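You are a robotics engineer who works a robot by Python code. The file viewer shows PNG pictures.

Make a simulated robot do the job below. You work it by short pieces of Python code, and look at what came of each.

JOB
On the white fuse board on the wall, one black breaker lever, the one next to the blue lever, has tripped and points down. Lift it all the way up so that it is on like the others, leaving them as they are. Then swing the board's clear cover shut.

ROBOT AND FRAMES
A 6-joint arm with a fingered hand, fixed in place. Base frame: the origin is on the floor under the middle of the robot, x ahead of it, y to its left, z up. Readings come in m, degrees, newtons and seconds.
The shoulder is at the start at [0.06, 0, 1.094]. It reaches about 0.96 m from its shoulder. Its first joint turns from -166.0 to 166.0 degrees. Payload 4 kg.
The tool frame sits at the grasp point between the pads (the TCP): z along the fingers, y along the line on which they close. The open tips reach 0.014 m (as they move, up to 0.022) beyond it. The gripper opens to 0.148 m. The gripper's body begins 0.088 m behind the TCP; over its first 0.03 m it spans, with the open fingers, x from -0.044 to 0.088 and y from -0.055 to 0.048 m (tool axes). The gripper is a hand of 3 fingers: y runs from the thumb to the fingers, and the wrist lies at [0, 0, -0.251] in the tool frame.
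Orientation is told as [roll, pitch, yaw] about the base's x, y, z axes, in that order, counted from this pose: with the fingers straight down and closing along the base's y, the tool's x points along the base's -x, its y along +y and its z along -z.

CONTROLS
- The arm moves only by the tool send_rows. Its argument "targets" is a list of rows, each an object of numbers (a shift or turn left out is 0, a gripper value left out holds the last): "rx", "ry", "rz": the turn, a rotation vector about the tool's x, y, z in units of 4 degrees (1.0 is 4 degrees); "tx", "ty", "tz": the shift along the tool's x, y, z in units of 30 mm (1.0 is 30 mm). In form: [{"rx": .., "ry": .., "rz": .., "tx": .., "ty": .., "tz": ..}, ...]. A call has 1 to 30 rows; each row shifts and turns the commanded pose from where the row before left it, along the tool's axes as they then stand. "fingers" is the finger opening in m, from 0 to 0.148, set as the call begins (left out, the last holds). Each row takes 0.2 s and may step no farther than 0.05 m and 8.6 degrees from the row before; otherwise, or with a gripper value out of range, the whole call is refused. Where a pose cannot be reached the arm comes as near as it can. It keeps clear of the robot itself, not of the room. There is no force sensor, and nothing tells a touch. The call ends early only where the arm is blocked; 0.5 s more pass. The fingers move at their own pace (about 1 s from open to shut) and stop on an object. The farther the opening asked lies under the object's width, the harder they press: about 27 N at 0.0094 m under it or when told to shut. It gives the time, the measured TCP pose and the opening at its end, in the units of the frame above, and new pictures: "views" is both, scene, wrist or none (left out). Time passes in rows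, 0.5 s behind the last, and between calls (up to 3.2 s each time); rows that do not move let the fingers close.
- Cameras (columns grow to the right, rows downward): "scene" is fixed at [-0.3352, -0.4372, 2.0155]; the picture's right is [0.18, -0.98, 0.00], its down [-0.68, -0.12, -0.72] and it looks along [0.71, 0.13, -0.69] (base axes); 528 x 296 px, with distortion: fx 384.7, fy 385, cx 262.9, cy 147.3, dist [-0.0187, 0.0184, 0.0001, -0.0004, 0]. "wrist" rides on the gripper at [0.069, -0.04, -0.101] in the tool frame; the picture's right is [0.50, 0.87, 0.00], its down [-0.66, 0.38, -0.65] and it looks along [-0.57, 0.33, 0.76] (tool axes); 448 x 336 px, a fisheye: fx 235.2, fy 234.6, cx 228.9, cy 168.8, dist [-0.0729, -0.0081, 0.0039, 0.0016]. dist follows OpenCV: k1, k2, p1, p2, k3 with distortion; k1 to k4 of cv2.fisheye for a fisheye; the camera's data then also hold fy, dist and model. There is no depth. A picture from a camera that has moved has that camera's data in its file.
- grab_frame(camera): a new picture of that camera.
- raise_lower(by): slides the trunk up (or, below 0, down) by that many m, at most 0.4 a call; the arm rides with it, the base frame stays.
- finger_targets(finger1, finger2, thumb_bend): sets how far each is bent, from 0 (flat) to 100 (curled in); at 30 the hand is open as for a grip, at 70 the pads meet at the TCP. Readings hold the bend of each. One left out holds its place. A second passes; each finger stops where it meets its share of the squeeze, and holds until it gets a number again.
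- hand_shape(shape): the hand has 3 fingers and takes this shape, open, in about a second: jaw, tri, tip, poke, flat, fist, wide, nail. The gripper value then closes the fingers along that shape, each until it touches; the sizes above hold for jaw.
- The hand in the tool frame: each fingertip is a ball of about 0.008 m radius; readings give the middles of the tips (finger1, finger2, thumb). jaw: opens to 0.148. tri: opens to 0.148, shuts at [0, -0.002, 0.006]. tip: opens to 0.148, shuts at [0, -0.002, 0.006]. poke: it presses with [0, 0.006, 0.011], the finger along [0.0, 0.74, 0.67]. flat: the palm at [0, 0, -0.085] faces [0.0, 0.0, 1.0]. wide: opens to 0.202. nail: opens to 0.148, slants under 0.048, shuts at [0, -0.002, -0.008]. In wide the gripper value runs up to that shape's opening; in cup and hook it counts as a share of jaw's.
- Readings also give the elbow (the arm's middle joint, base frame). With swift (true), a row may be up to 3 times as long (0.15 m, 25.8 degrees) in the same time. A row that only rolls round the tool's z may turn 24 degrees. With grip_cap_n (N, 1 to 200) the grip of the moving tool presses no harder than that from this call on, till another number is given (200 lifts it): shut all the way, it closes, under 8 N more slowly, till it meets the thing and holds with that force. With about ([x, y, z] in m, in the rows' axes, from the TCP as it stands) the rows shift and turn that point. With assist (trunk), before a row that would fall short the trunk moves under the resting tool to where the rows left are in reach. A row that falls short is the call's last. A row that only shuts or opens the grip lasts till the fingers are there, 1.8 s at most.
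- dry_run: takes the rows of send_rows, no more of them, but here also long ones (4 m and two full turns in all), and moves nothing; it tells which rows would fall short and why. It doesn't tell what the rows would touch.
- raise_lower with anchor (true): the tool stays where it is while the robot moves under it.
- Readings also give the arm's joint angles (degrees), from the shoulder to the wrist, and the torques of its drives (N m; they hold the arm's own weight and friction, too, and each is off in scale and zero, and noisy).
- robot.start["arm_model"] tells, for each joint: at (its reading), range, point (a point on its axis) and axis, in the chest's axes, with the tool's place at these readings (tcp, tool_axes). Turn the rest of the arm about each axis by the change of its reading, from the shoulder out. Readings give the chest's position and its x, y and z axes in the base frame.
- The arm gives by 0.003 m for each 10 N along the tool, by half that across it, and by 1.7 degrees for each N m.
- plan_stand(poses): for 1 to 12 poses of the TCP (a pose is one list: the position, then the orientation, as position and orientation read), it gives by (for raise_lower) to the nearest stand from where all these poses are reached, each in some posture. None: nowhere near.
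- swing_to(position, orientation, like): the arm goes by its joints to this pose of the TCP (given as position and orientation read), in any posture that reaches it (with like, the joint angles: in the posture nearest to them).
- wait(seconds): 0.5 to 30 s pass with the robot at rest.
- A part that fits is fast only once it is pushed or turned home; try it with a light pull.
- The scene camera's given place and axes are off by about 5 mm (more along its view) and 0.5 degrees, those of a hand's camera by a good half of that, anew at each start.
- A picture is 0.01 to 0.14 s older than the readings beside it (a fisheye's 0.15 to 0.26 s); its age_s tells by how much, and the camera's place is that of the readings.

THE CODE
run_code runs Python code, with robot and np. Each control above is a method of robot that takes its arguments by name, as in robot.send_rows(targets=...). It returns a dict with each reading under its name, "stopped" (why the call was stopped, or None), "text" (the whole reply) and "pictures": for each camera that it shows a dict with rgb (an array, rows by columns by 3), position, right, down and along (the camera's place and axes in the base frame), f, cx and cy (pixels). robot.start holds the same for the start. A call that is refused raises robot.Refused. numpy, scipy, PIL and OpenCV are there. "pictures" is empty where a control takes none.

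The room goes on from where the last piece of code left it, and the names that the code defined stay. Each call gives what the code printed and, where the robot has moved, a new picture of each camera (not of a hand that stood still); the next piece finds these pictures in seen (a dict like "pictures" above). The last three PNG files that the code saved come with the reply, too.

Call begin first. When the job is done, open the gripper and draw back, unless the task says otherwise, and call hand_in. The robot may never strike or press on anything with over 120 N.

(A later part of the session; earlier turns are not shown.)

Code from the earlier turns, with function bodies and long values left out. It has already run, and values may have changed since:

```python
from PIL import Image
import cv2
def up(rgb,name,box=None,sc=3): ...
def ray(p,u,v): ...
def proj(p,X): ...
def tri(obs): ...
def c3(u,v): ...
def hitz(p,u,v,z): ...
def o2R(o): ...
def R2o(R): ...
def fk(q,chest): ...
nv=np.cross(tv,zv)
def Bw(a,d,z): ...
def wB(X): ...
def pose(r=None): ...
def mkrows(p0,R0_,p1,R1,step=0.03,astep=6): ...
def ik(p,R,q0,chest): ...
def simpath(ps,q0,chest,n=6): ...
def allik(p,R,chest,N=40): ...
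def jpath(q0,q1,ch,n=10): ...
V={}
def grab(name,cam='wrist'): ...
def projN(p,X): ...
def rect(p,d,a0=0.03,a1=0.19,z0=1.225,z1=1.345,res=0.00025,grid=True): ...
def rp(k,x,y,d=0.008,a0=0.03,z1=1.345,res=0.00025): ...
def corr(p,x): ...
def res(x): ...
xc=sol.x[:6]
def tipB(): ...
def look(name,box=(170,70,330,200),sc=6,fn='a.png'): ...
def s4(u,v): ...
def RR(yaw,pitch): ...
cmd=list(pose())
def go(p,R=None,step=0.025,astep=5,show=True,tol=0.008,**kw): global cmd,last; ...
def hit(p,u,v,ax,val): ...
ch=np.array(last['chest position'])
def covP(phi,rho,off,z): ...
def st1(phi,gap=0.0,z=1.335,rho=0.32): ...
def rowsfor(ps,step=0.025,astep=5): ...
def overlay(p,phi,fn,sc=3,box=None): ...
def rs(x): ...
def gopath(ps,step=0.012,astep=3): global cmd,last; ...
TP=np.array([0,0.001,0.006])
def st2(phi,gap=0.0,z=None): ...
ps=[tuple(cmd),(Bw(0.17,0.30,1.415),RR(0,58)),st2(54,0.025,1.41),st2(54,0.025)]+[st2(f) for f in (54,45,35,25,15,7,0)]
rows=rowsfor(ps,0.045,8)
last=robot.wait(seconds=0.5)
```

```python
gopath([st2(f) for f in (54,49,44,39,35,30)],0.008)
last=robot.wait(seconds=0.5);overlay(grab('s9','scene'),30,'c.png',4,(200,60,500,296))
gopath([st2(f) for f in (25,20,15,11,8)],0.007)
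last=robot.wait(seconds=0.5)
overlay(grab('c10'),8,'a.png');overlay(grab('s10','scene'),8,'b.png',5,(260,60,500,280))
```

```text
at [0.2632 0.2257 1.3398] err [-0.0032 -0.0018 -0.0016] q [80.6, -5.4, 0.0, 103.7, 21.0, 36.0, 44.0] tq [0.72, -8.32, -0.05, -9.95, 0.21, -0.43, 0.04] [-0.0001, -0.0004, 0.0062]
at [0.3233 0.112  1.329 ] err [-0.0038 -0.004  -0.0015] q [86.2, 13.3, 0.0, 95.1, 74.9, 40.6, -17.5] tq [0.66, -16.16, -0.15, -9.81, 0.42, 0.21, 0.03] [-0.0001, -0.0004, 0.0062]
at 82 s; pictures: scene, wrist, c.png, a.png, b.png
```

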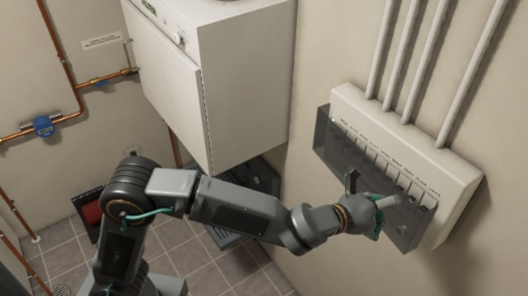

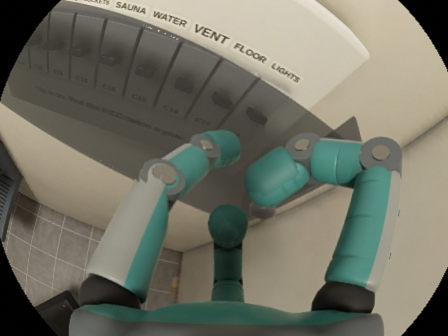

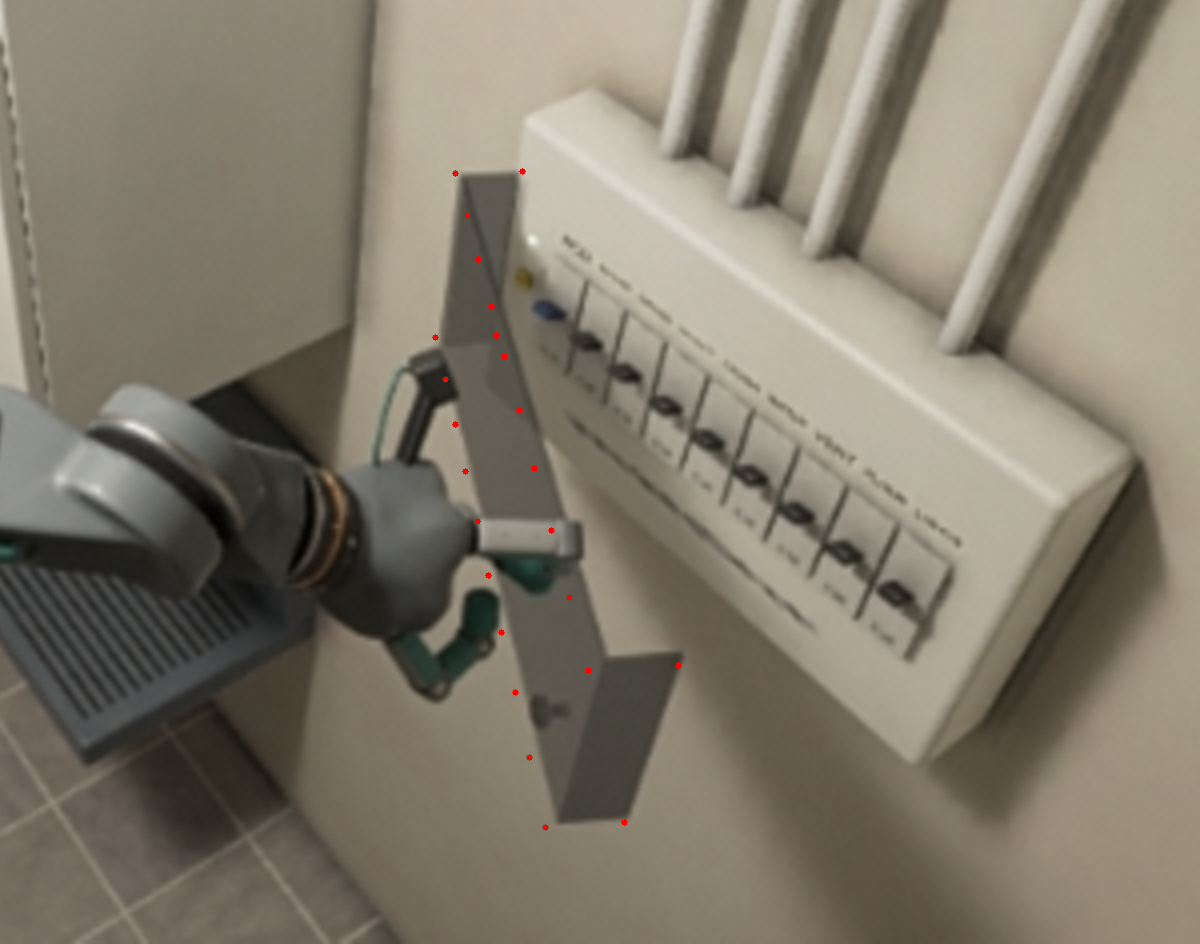

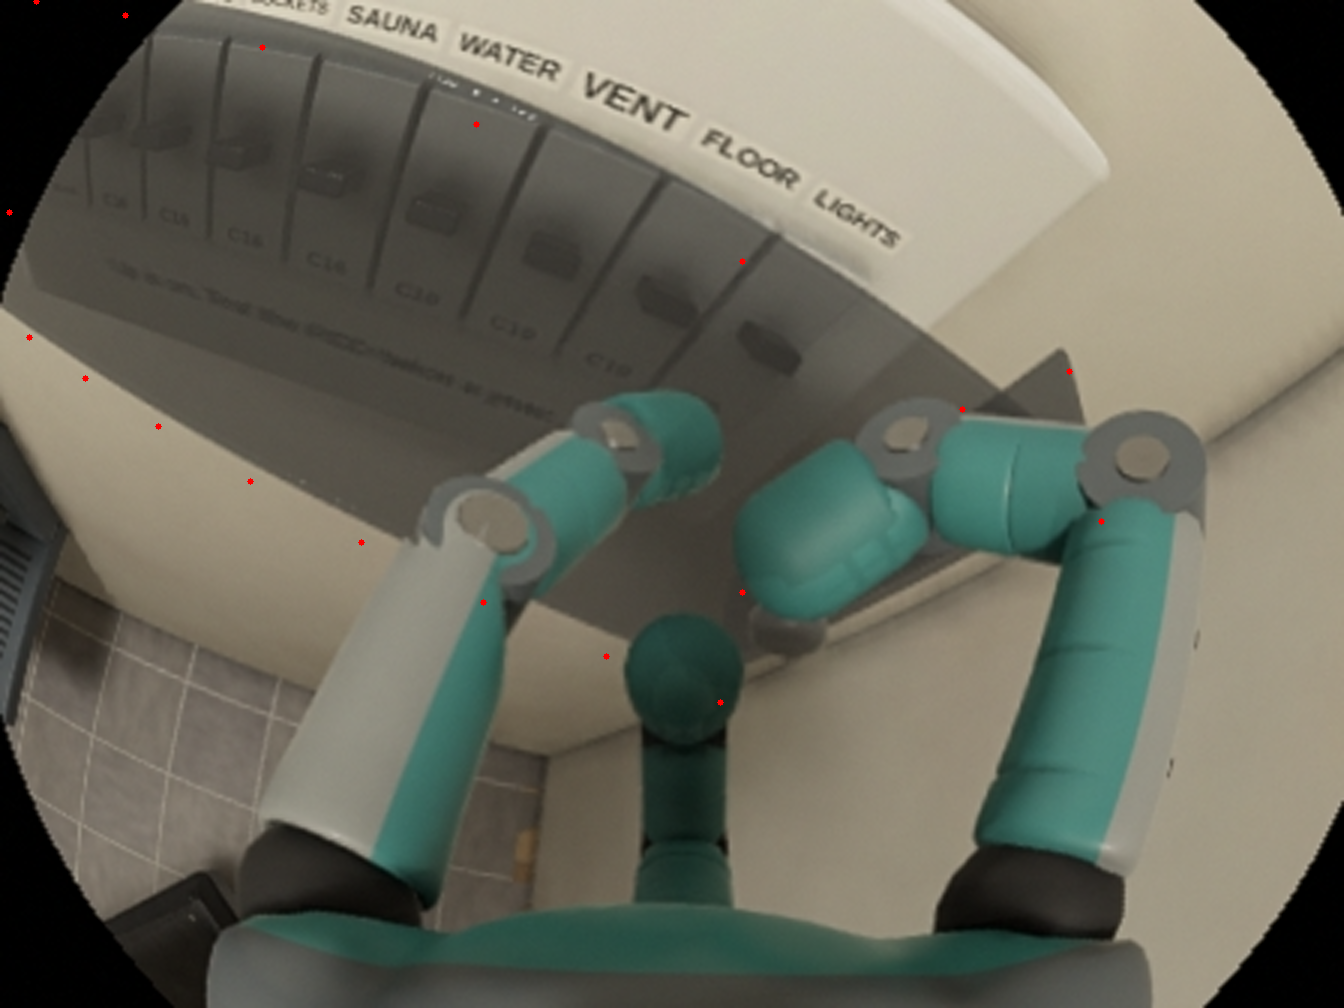

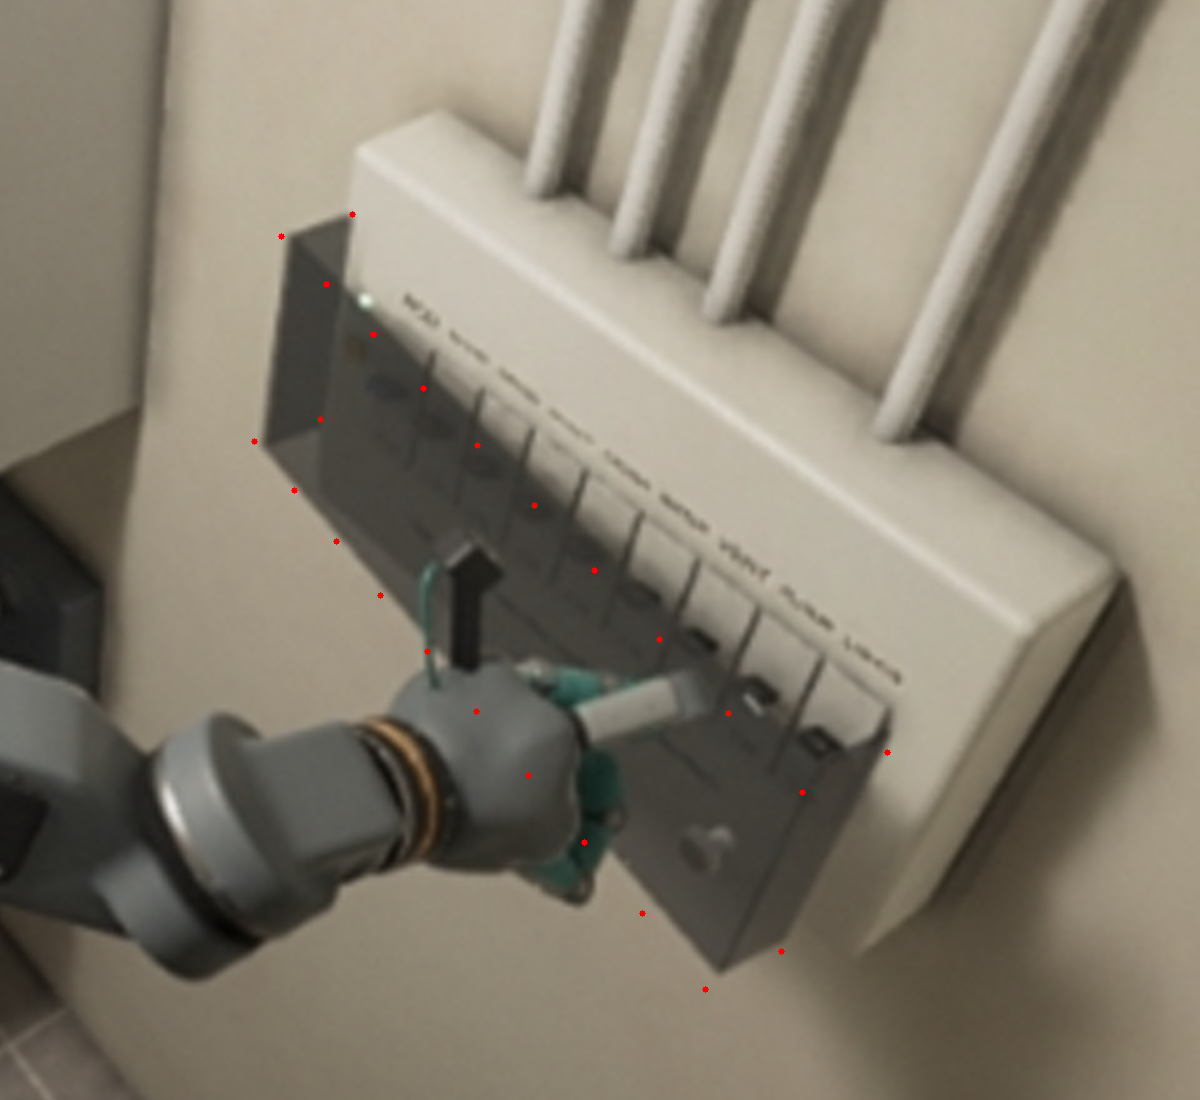

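```python
tiles=[]
def snap(name):
    p=grab(name,'scene');im=cv2.resize(p['rgb'][170:270,385:475],None,fx=5,fy=5,interpolation=cv2.INTER_CUBIC)
    cv2.putText(im,name,(5,20),0,0.6,(255,0,0),2);tiles.append(im)
for f in (4,2,1,0.3):
    gopath([st2(f)],0.004);last=robot.wait(seconds=0.5);print(f,'tip',tipB(),last['bend'],last['joint torques']);snap('f%g'%f)
Image.fromarray(np.vstack([np.hstack(tiles[:2]),np.hstack(tiles[2:])])).save('a.png')
up(grab('c11')['rgb'],'b.png')
```

```text
at [0.33   0.0916 1.3269] err [-0.0034 -0.002  -0.0015] q [86.2, 17.1, 0.0, 92.1, 78.9, 43.4, -23.1] tq [0.88, -17.31, -0.12, -9.73, 0.46, 0.22, 0.0] [-0.0001, -0.0004, 0.0062]
4 tip [0.3303 0.0856 1.3251] [78.0, 78.0, 91.0] [0.31, -17.82, -0.1, -9.29, 0.42, 0.18, 0.03]
at [0.3316 0.081  1.3261] err [-0.0042 -0.0013 -0.0012] q [86.0, 18.9, 0.0, 90.4, 80.4, 44.7, -25.2] tq [0.92, -18.25, -0.17, -9.78, 0.45, 0.26, 0.08] [-0.0001, -0.0004, 0.0062]
2 tip [0.3316 0.075  1.3244] [78.0, 78.0, 91.0] [0.17, -18.46, -0.15, -9.3, 0.44, 0.2, 0.07]
at [0.3339 0.0747 1.3253] err [-0.003  -0.0019 -0.0015] q [86.0, 20.0, 0.0, 89.6, 81.3, 45.6, -26.5] tq [0.76, -19.44, 0.05, -9.82, 0.37, 0.27, 0.1] [-0.0001, -0.0004, 0.0062]
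1 tip [0.3337 0.0688 1.3241] [78.0, 78.0, 91.0] [0.24, -19.13, -0.01, -9.38, 0.42, 0.22, 0.03]
at [0.3341 0.0707 1.3244] err [-0.0036 -0.0019 -0.002 ] q [85.9, 20.7, 0.0, 89.1, 82.0, 46.1, -27.9] tq [0.79, -18.7, -0.04, -9.87, 0.49, 0.28, 0.0] [-0.0001, -0.0004, 0.0062]
0.3 tip [0.3344 0.0661 1.3228] [78.0, 78.0, 88.0] [0.18, -18.85, -0.12, -9.54, 0.42, 0.24, 0.05]
at 88 s; pictures: scene, wrist, a.png, b.png
```

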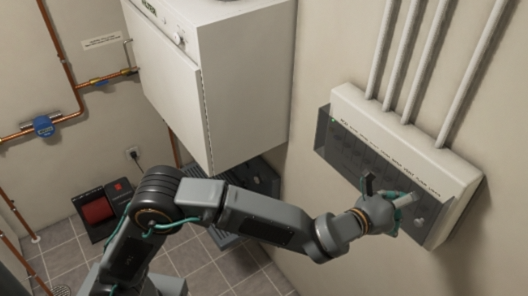

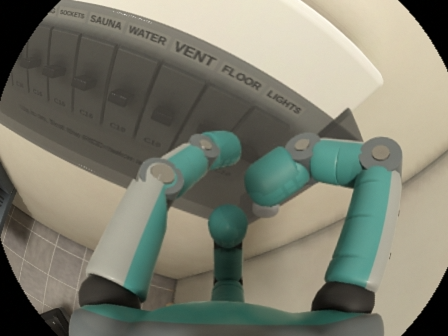

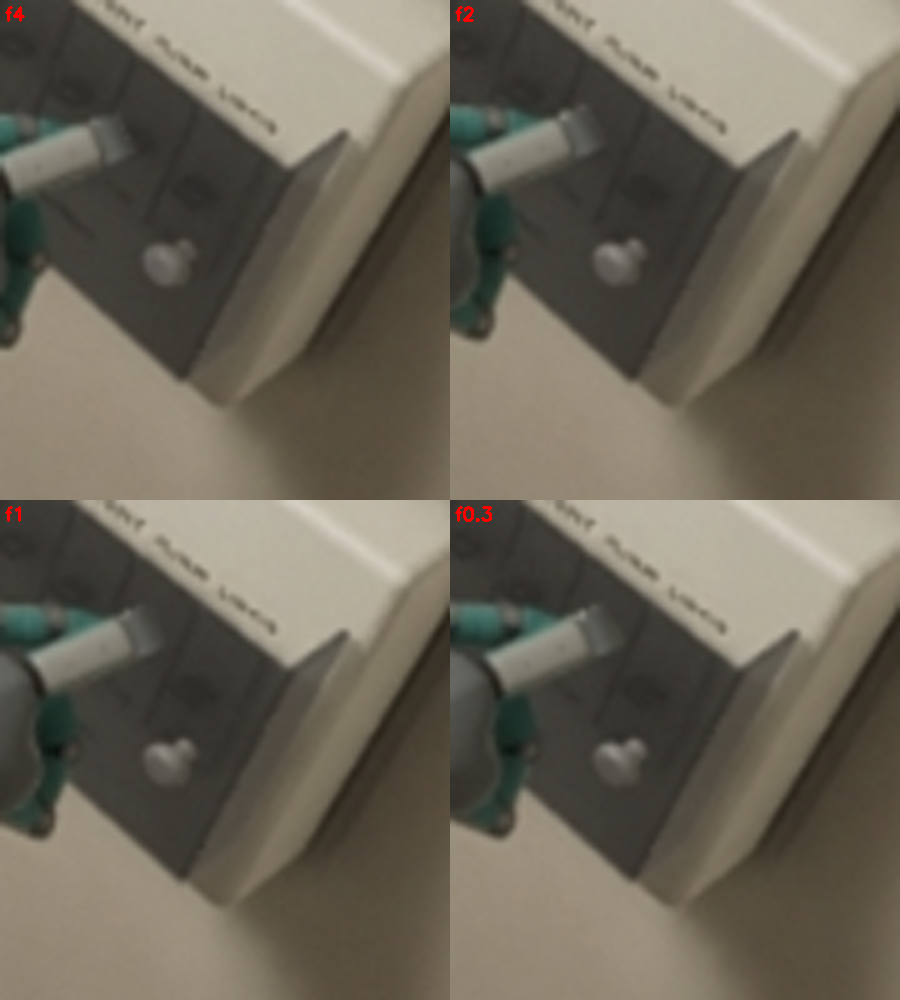

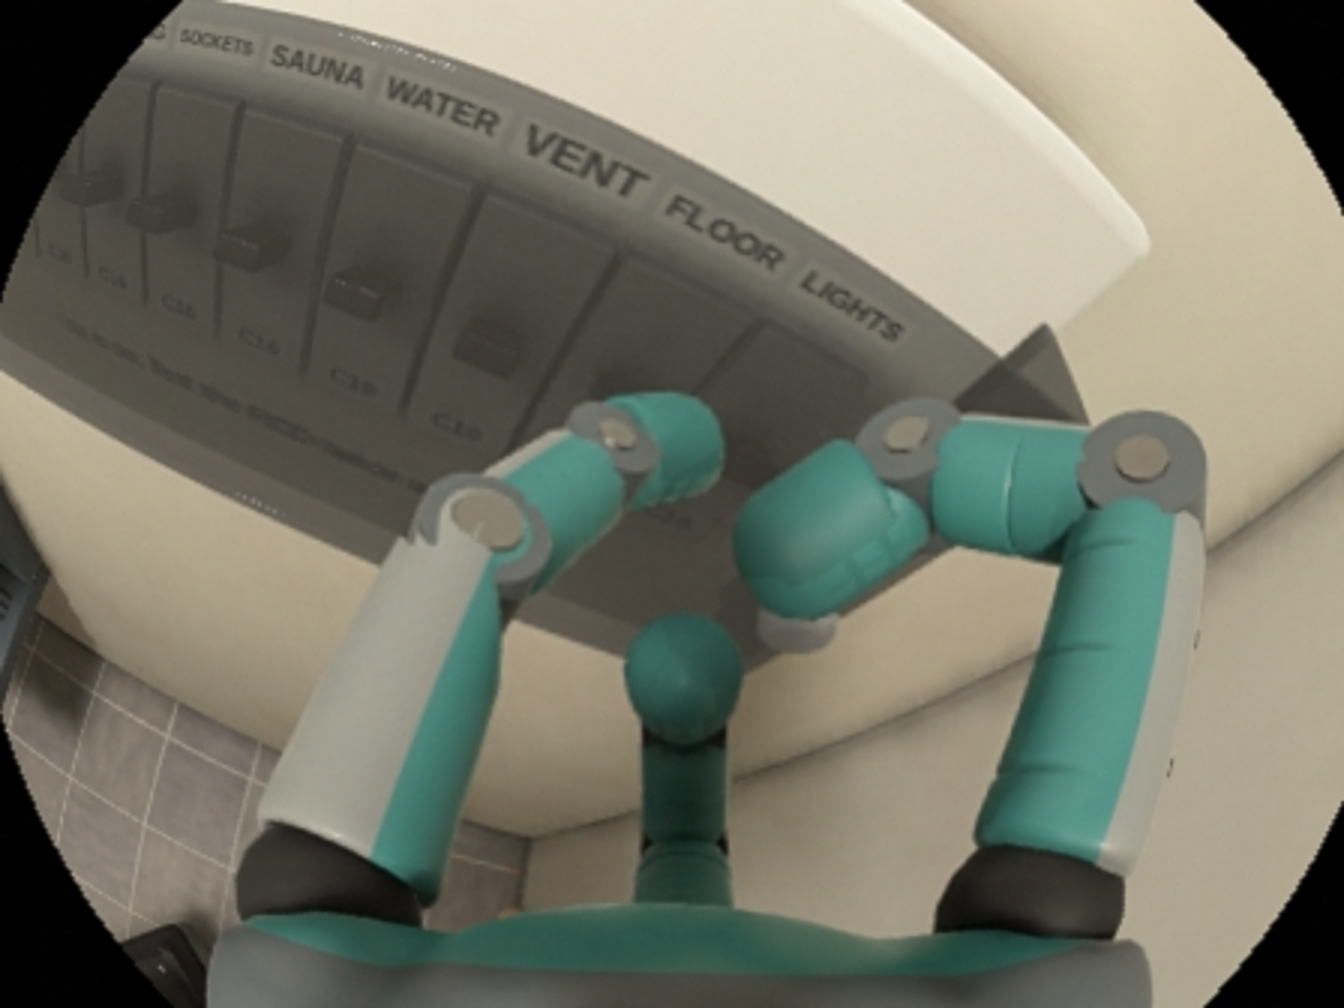

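```python
tiles=[]
for f in (-0.3,-0.9):
    gopath([st2(f)],0.002);last=robot.wait(seconds=0.5);print(f,'tip',tipB(),last['bend'],last['joint torques']);snap('f%g'%f)
go(cmd[0]+0.03*nv,step=0.01);last=robot.wait(seconds=0.5);snap('off')
go(Bw(0.27,0.21,1.33),RR(0,20))
last=robot.hand_shape(shape='jaw');last=robot.wait(seconds=3);snap('clear')
Image.fromarray(np.vstack([np.hstack(tiles[:2]),np.hstack(tiles[2:])])).save('a.png')
overlay(V['clear'],0,'b.png',5,(260,60,500,280))
up(grab('c12')['rgb'],'c.png')
```

```text
at [0.3331 0.0689 1.3238] err [-0.0052 -0.0002 -0.0024] q [85.8, 21.0, 0.0, 88.7, 82.3, 46.2, -27.7] tq [-0.89, -17.89, -0.19, -10.31, 0.72, 0.14, 0.02] [-0.0001, 0.0005, 0.0048]
-0.3 tip [0.3336 0.0642 1.3227] [78.0, 78.0, 90.0] [-0.97, -17.45, -0.11, -10.71, 0.69, 0.11, 0.06]
at [0.335  0.0687 1.3245] err [-0.0037  0.0031 -0.0017] q [85.9, 21.1, 0.0, 88.6, 82.2, 46.3, -27.7] tq [-2.61, -16.08, -0.06, -12.37, 1.04, -0.05, 0.02] [0.0, 0.0008, 0.0063]
-0.9 tip [0.3346 0.0631 1.3227] [78.0, 78.0, 90.0] [-2.11, -15.64, -0.15, -12.63, 1.02, -0.1, 0.11]
at [0.3354 0.0934 1.3243] err [-0.0034 -0.0023 -0.0019] rot [ 0.25 -0.39  0.45] q [88.0, 18.4, 0.0, 92.8, 82.5, 48.7, -30.5]
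at [0.2644 0.2088 1.3293] err [-0.0056 -0.0012 -0.0007] rot [ 0.04 -0.2   0.21] q [91.1, -0.7, 0.0, 110.6, 68.4, 49.9, -20.9]
at 98 s; pictures: scene, wrist, a.png, b.png, c.png
```

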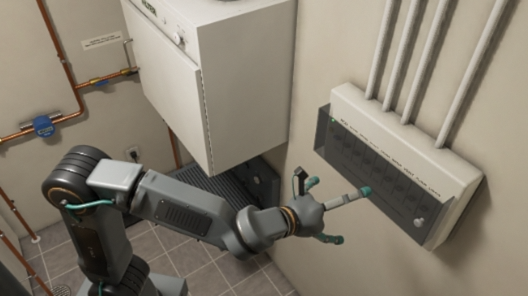

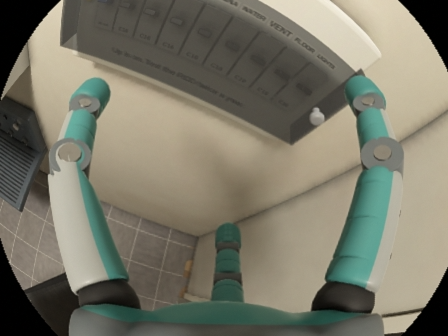

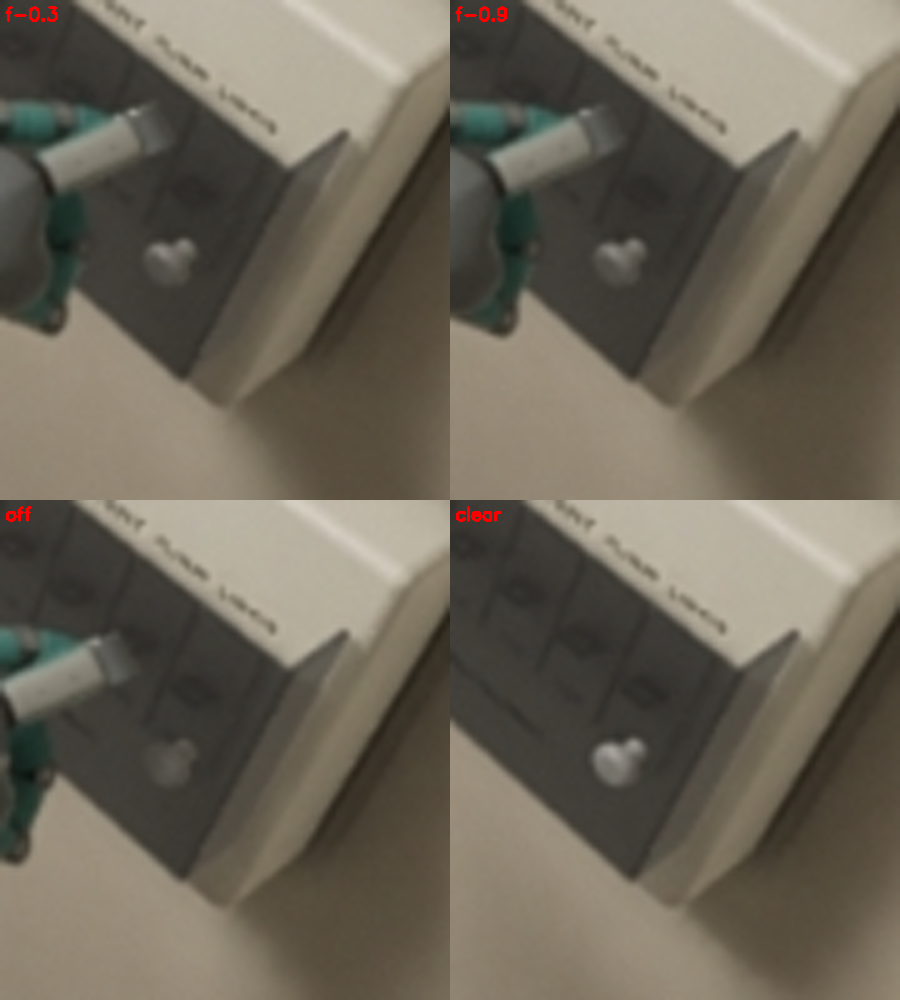

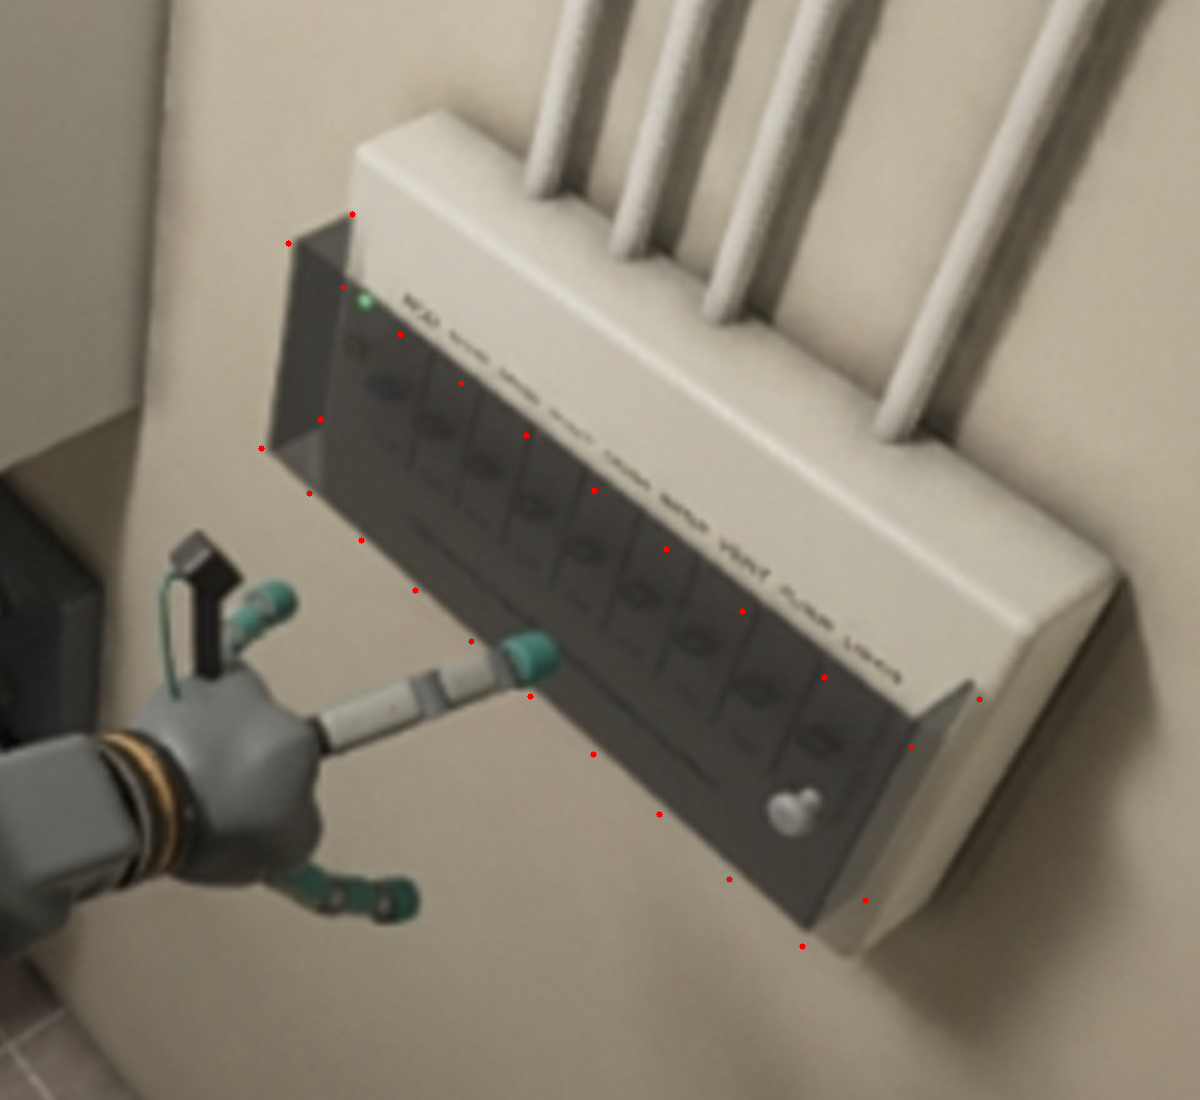

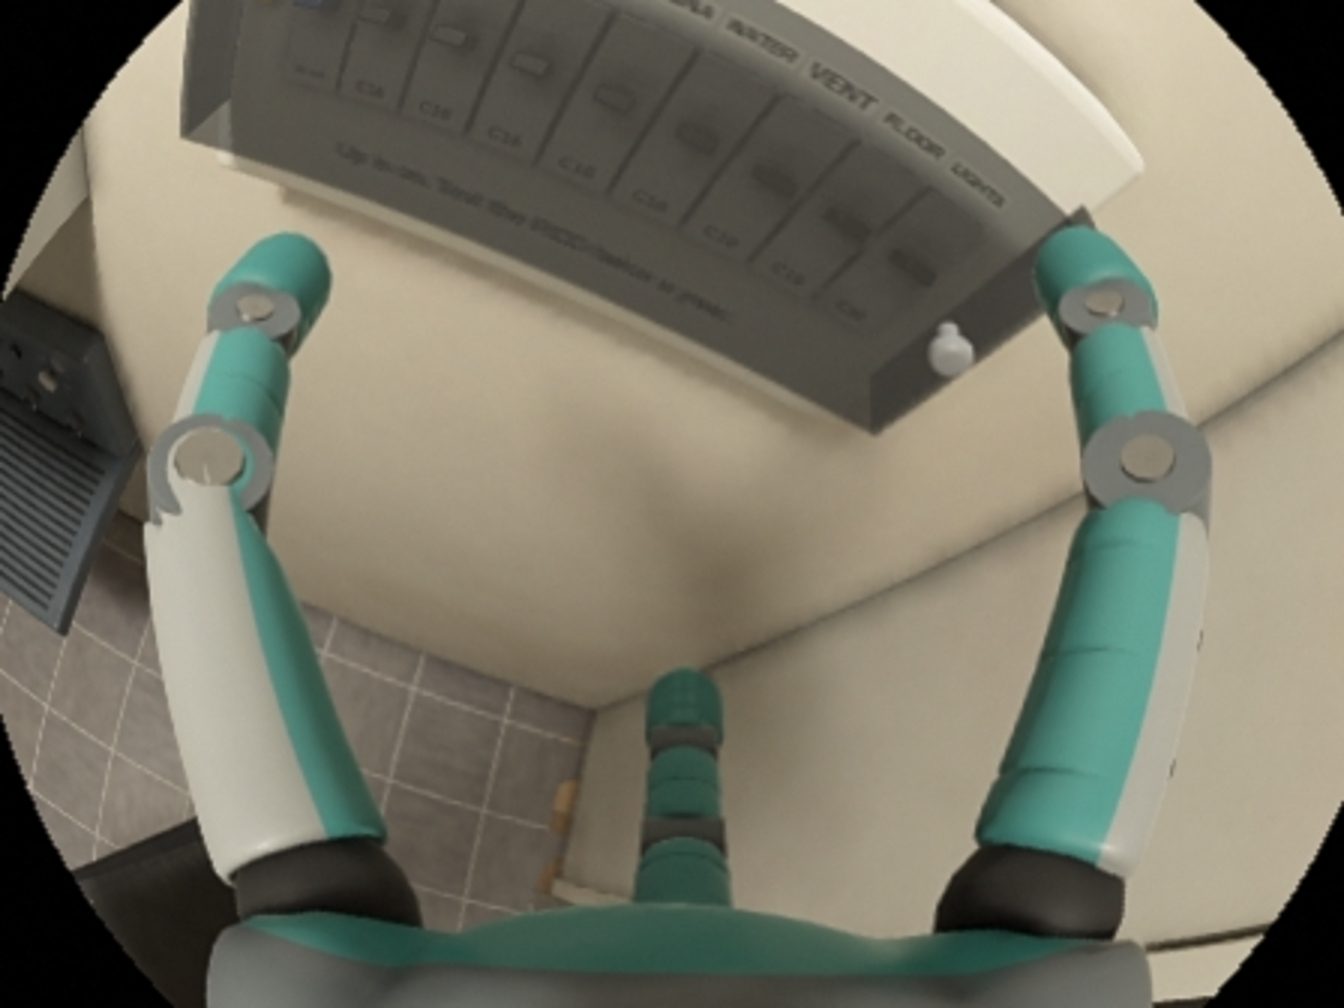

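```python
tgt=(Bw(0.17,0.19,1.32),RR(0,5))
t=robot.dry_run(targets=mkrows(cmd[0],cmd[1],*tgt))['text'];print(t)
if 'every row' in t: go(*tgt)
last=robot.wait(seconds=1);p=grab('end')
im=rect(corr(p,xc),0.03,a0=0.02,a1=0.38,res=0.0003,grid=False).astype(float)
l,h=np.percentile(im,[0.5,90]);Image.fromarray(np.clip((im-l)/(h-l)*230,0,255).astype('u1')).save('a.png');print(last['text'])
```

```text
every row is in reach
fingertips at the last pose, as now bent (base frame): [[0.282, -0.489, 1.389], [0.273, -0.479, 1.248], [0.365, -0.397, 1.319]]
at [0.1647 0.1872 1.3188] err [-0.0053 -0.0028 -0.0012] rot [ 0.11 -0.09  0.3 ] q [76.3, -4.6, 0.0, 129.5, 116.4, 48.1, -62.5]
time: 100.4
position: [0.3043, -0.4508, 1.3187]
orientation: [-3.8, 84.9, 131.2]
width: 0.1465
shape: jaw
bend: [30.0, 30.0, 31.0]
fingertips: [[0.0711, 0.0407, 0.0055], [-0.0714, 0.0401, 0.0057], [-0.0005, -0.082, 0.0059]]
joint angles: [76.3, -4.5, 0.0, 129.5, 116.1, 48.3, -62.4]
joint torques: [0.26, -8.47, -0.16, -8.75, 0.29, 0.5, 0.06]
elbow: [0.0606, -0.0058, 1.49]
trunk travel left (down, up): [-0.525, 0.065]
chest position: [-0.0009, -0.001, 1.0951]
chest axes: [[1.0, 0.0, 0.0002], [0.0, 1.0, 0.0], [-0.0002, 0.0, 1.0]]
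at 100 s; pictures: scene, wrist, a.png
```

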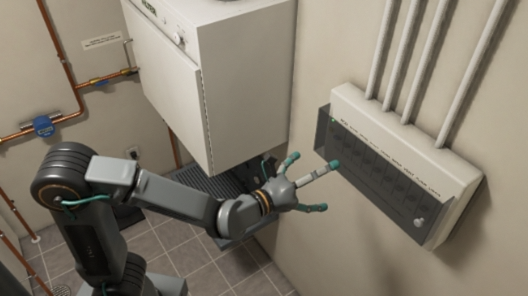

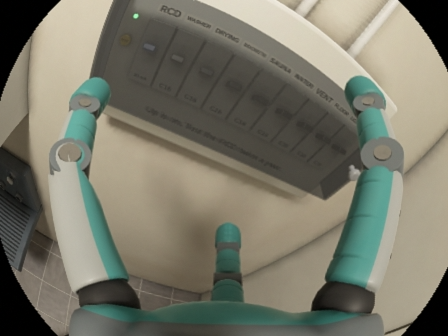

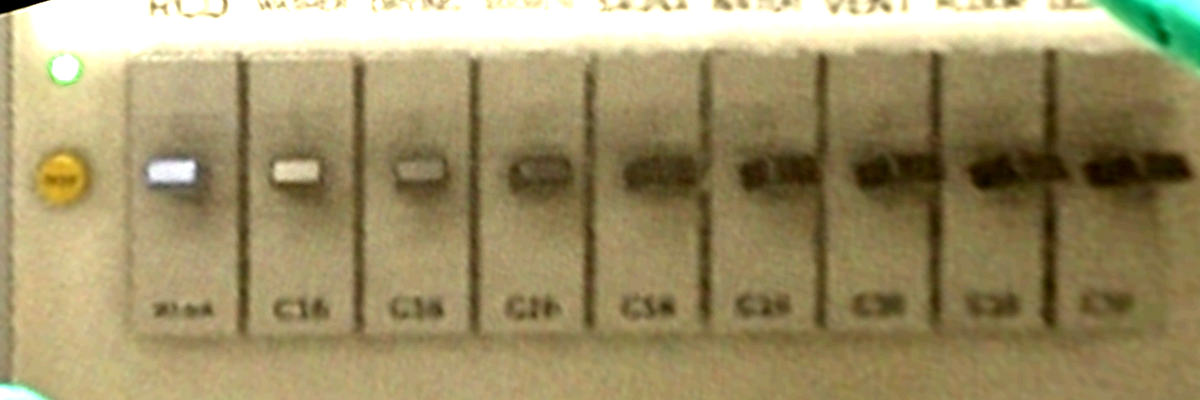

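Request:
hand_in()

```text
Handed in.
```

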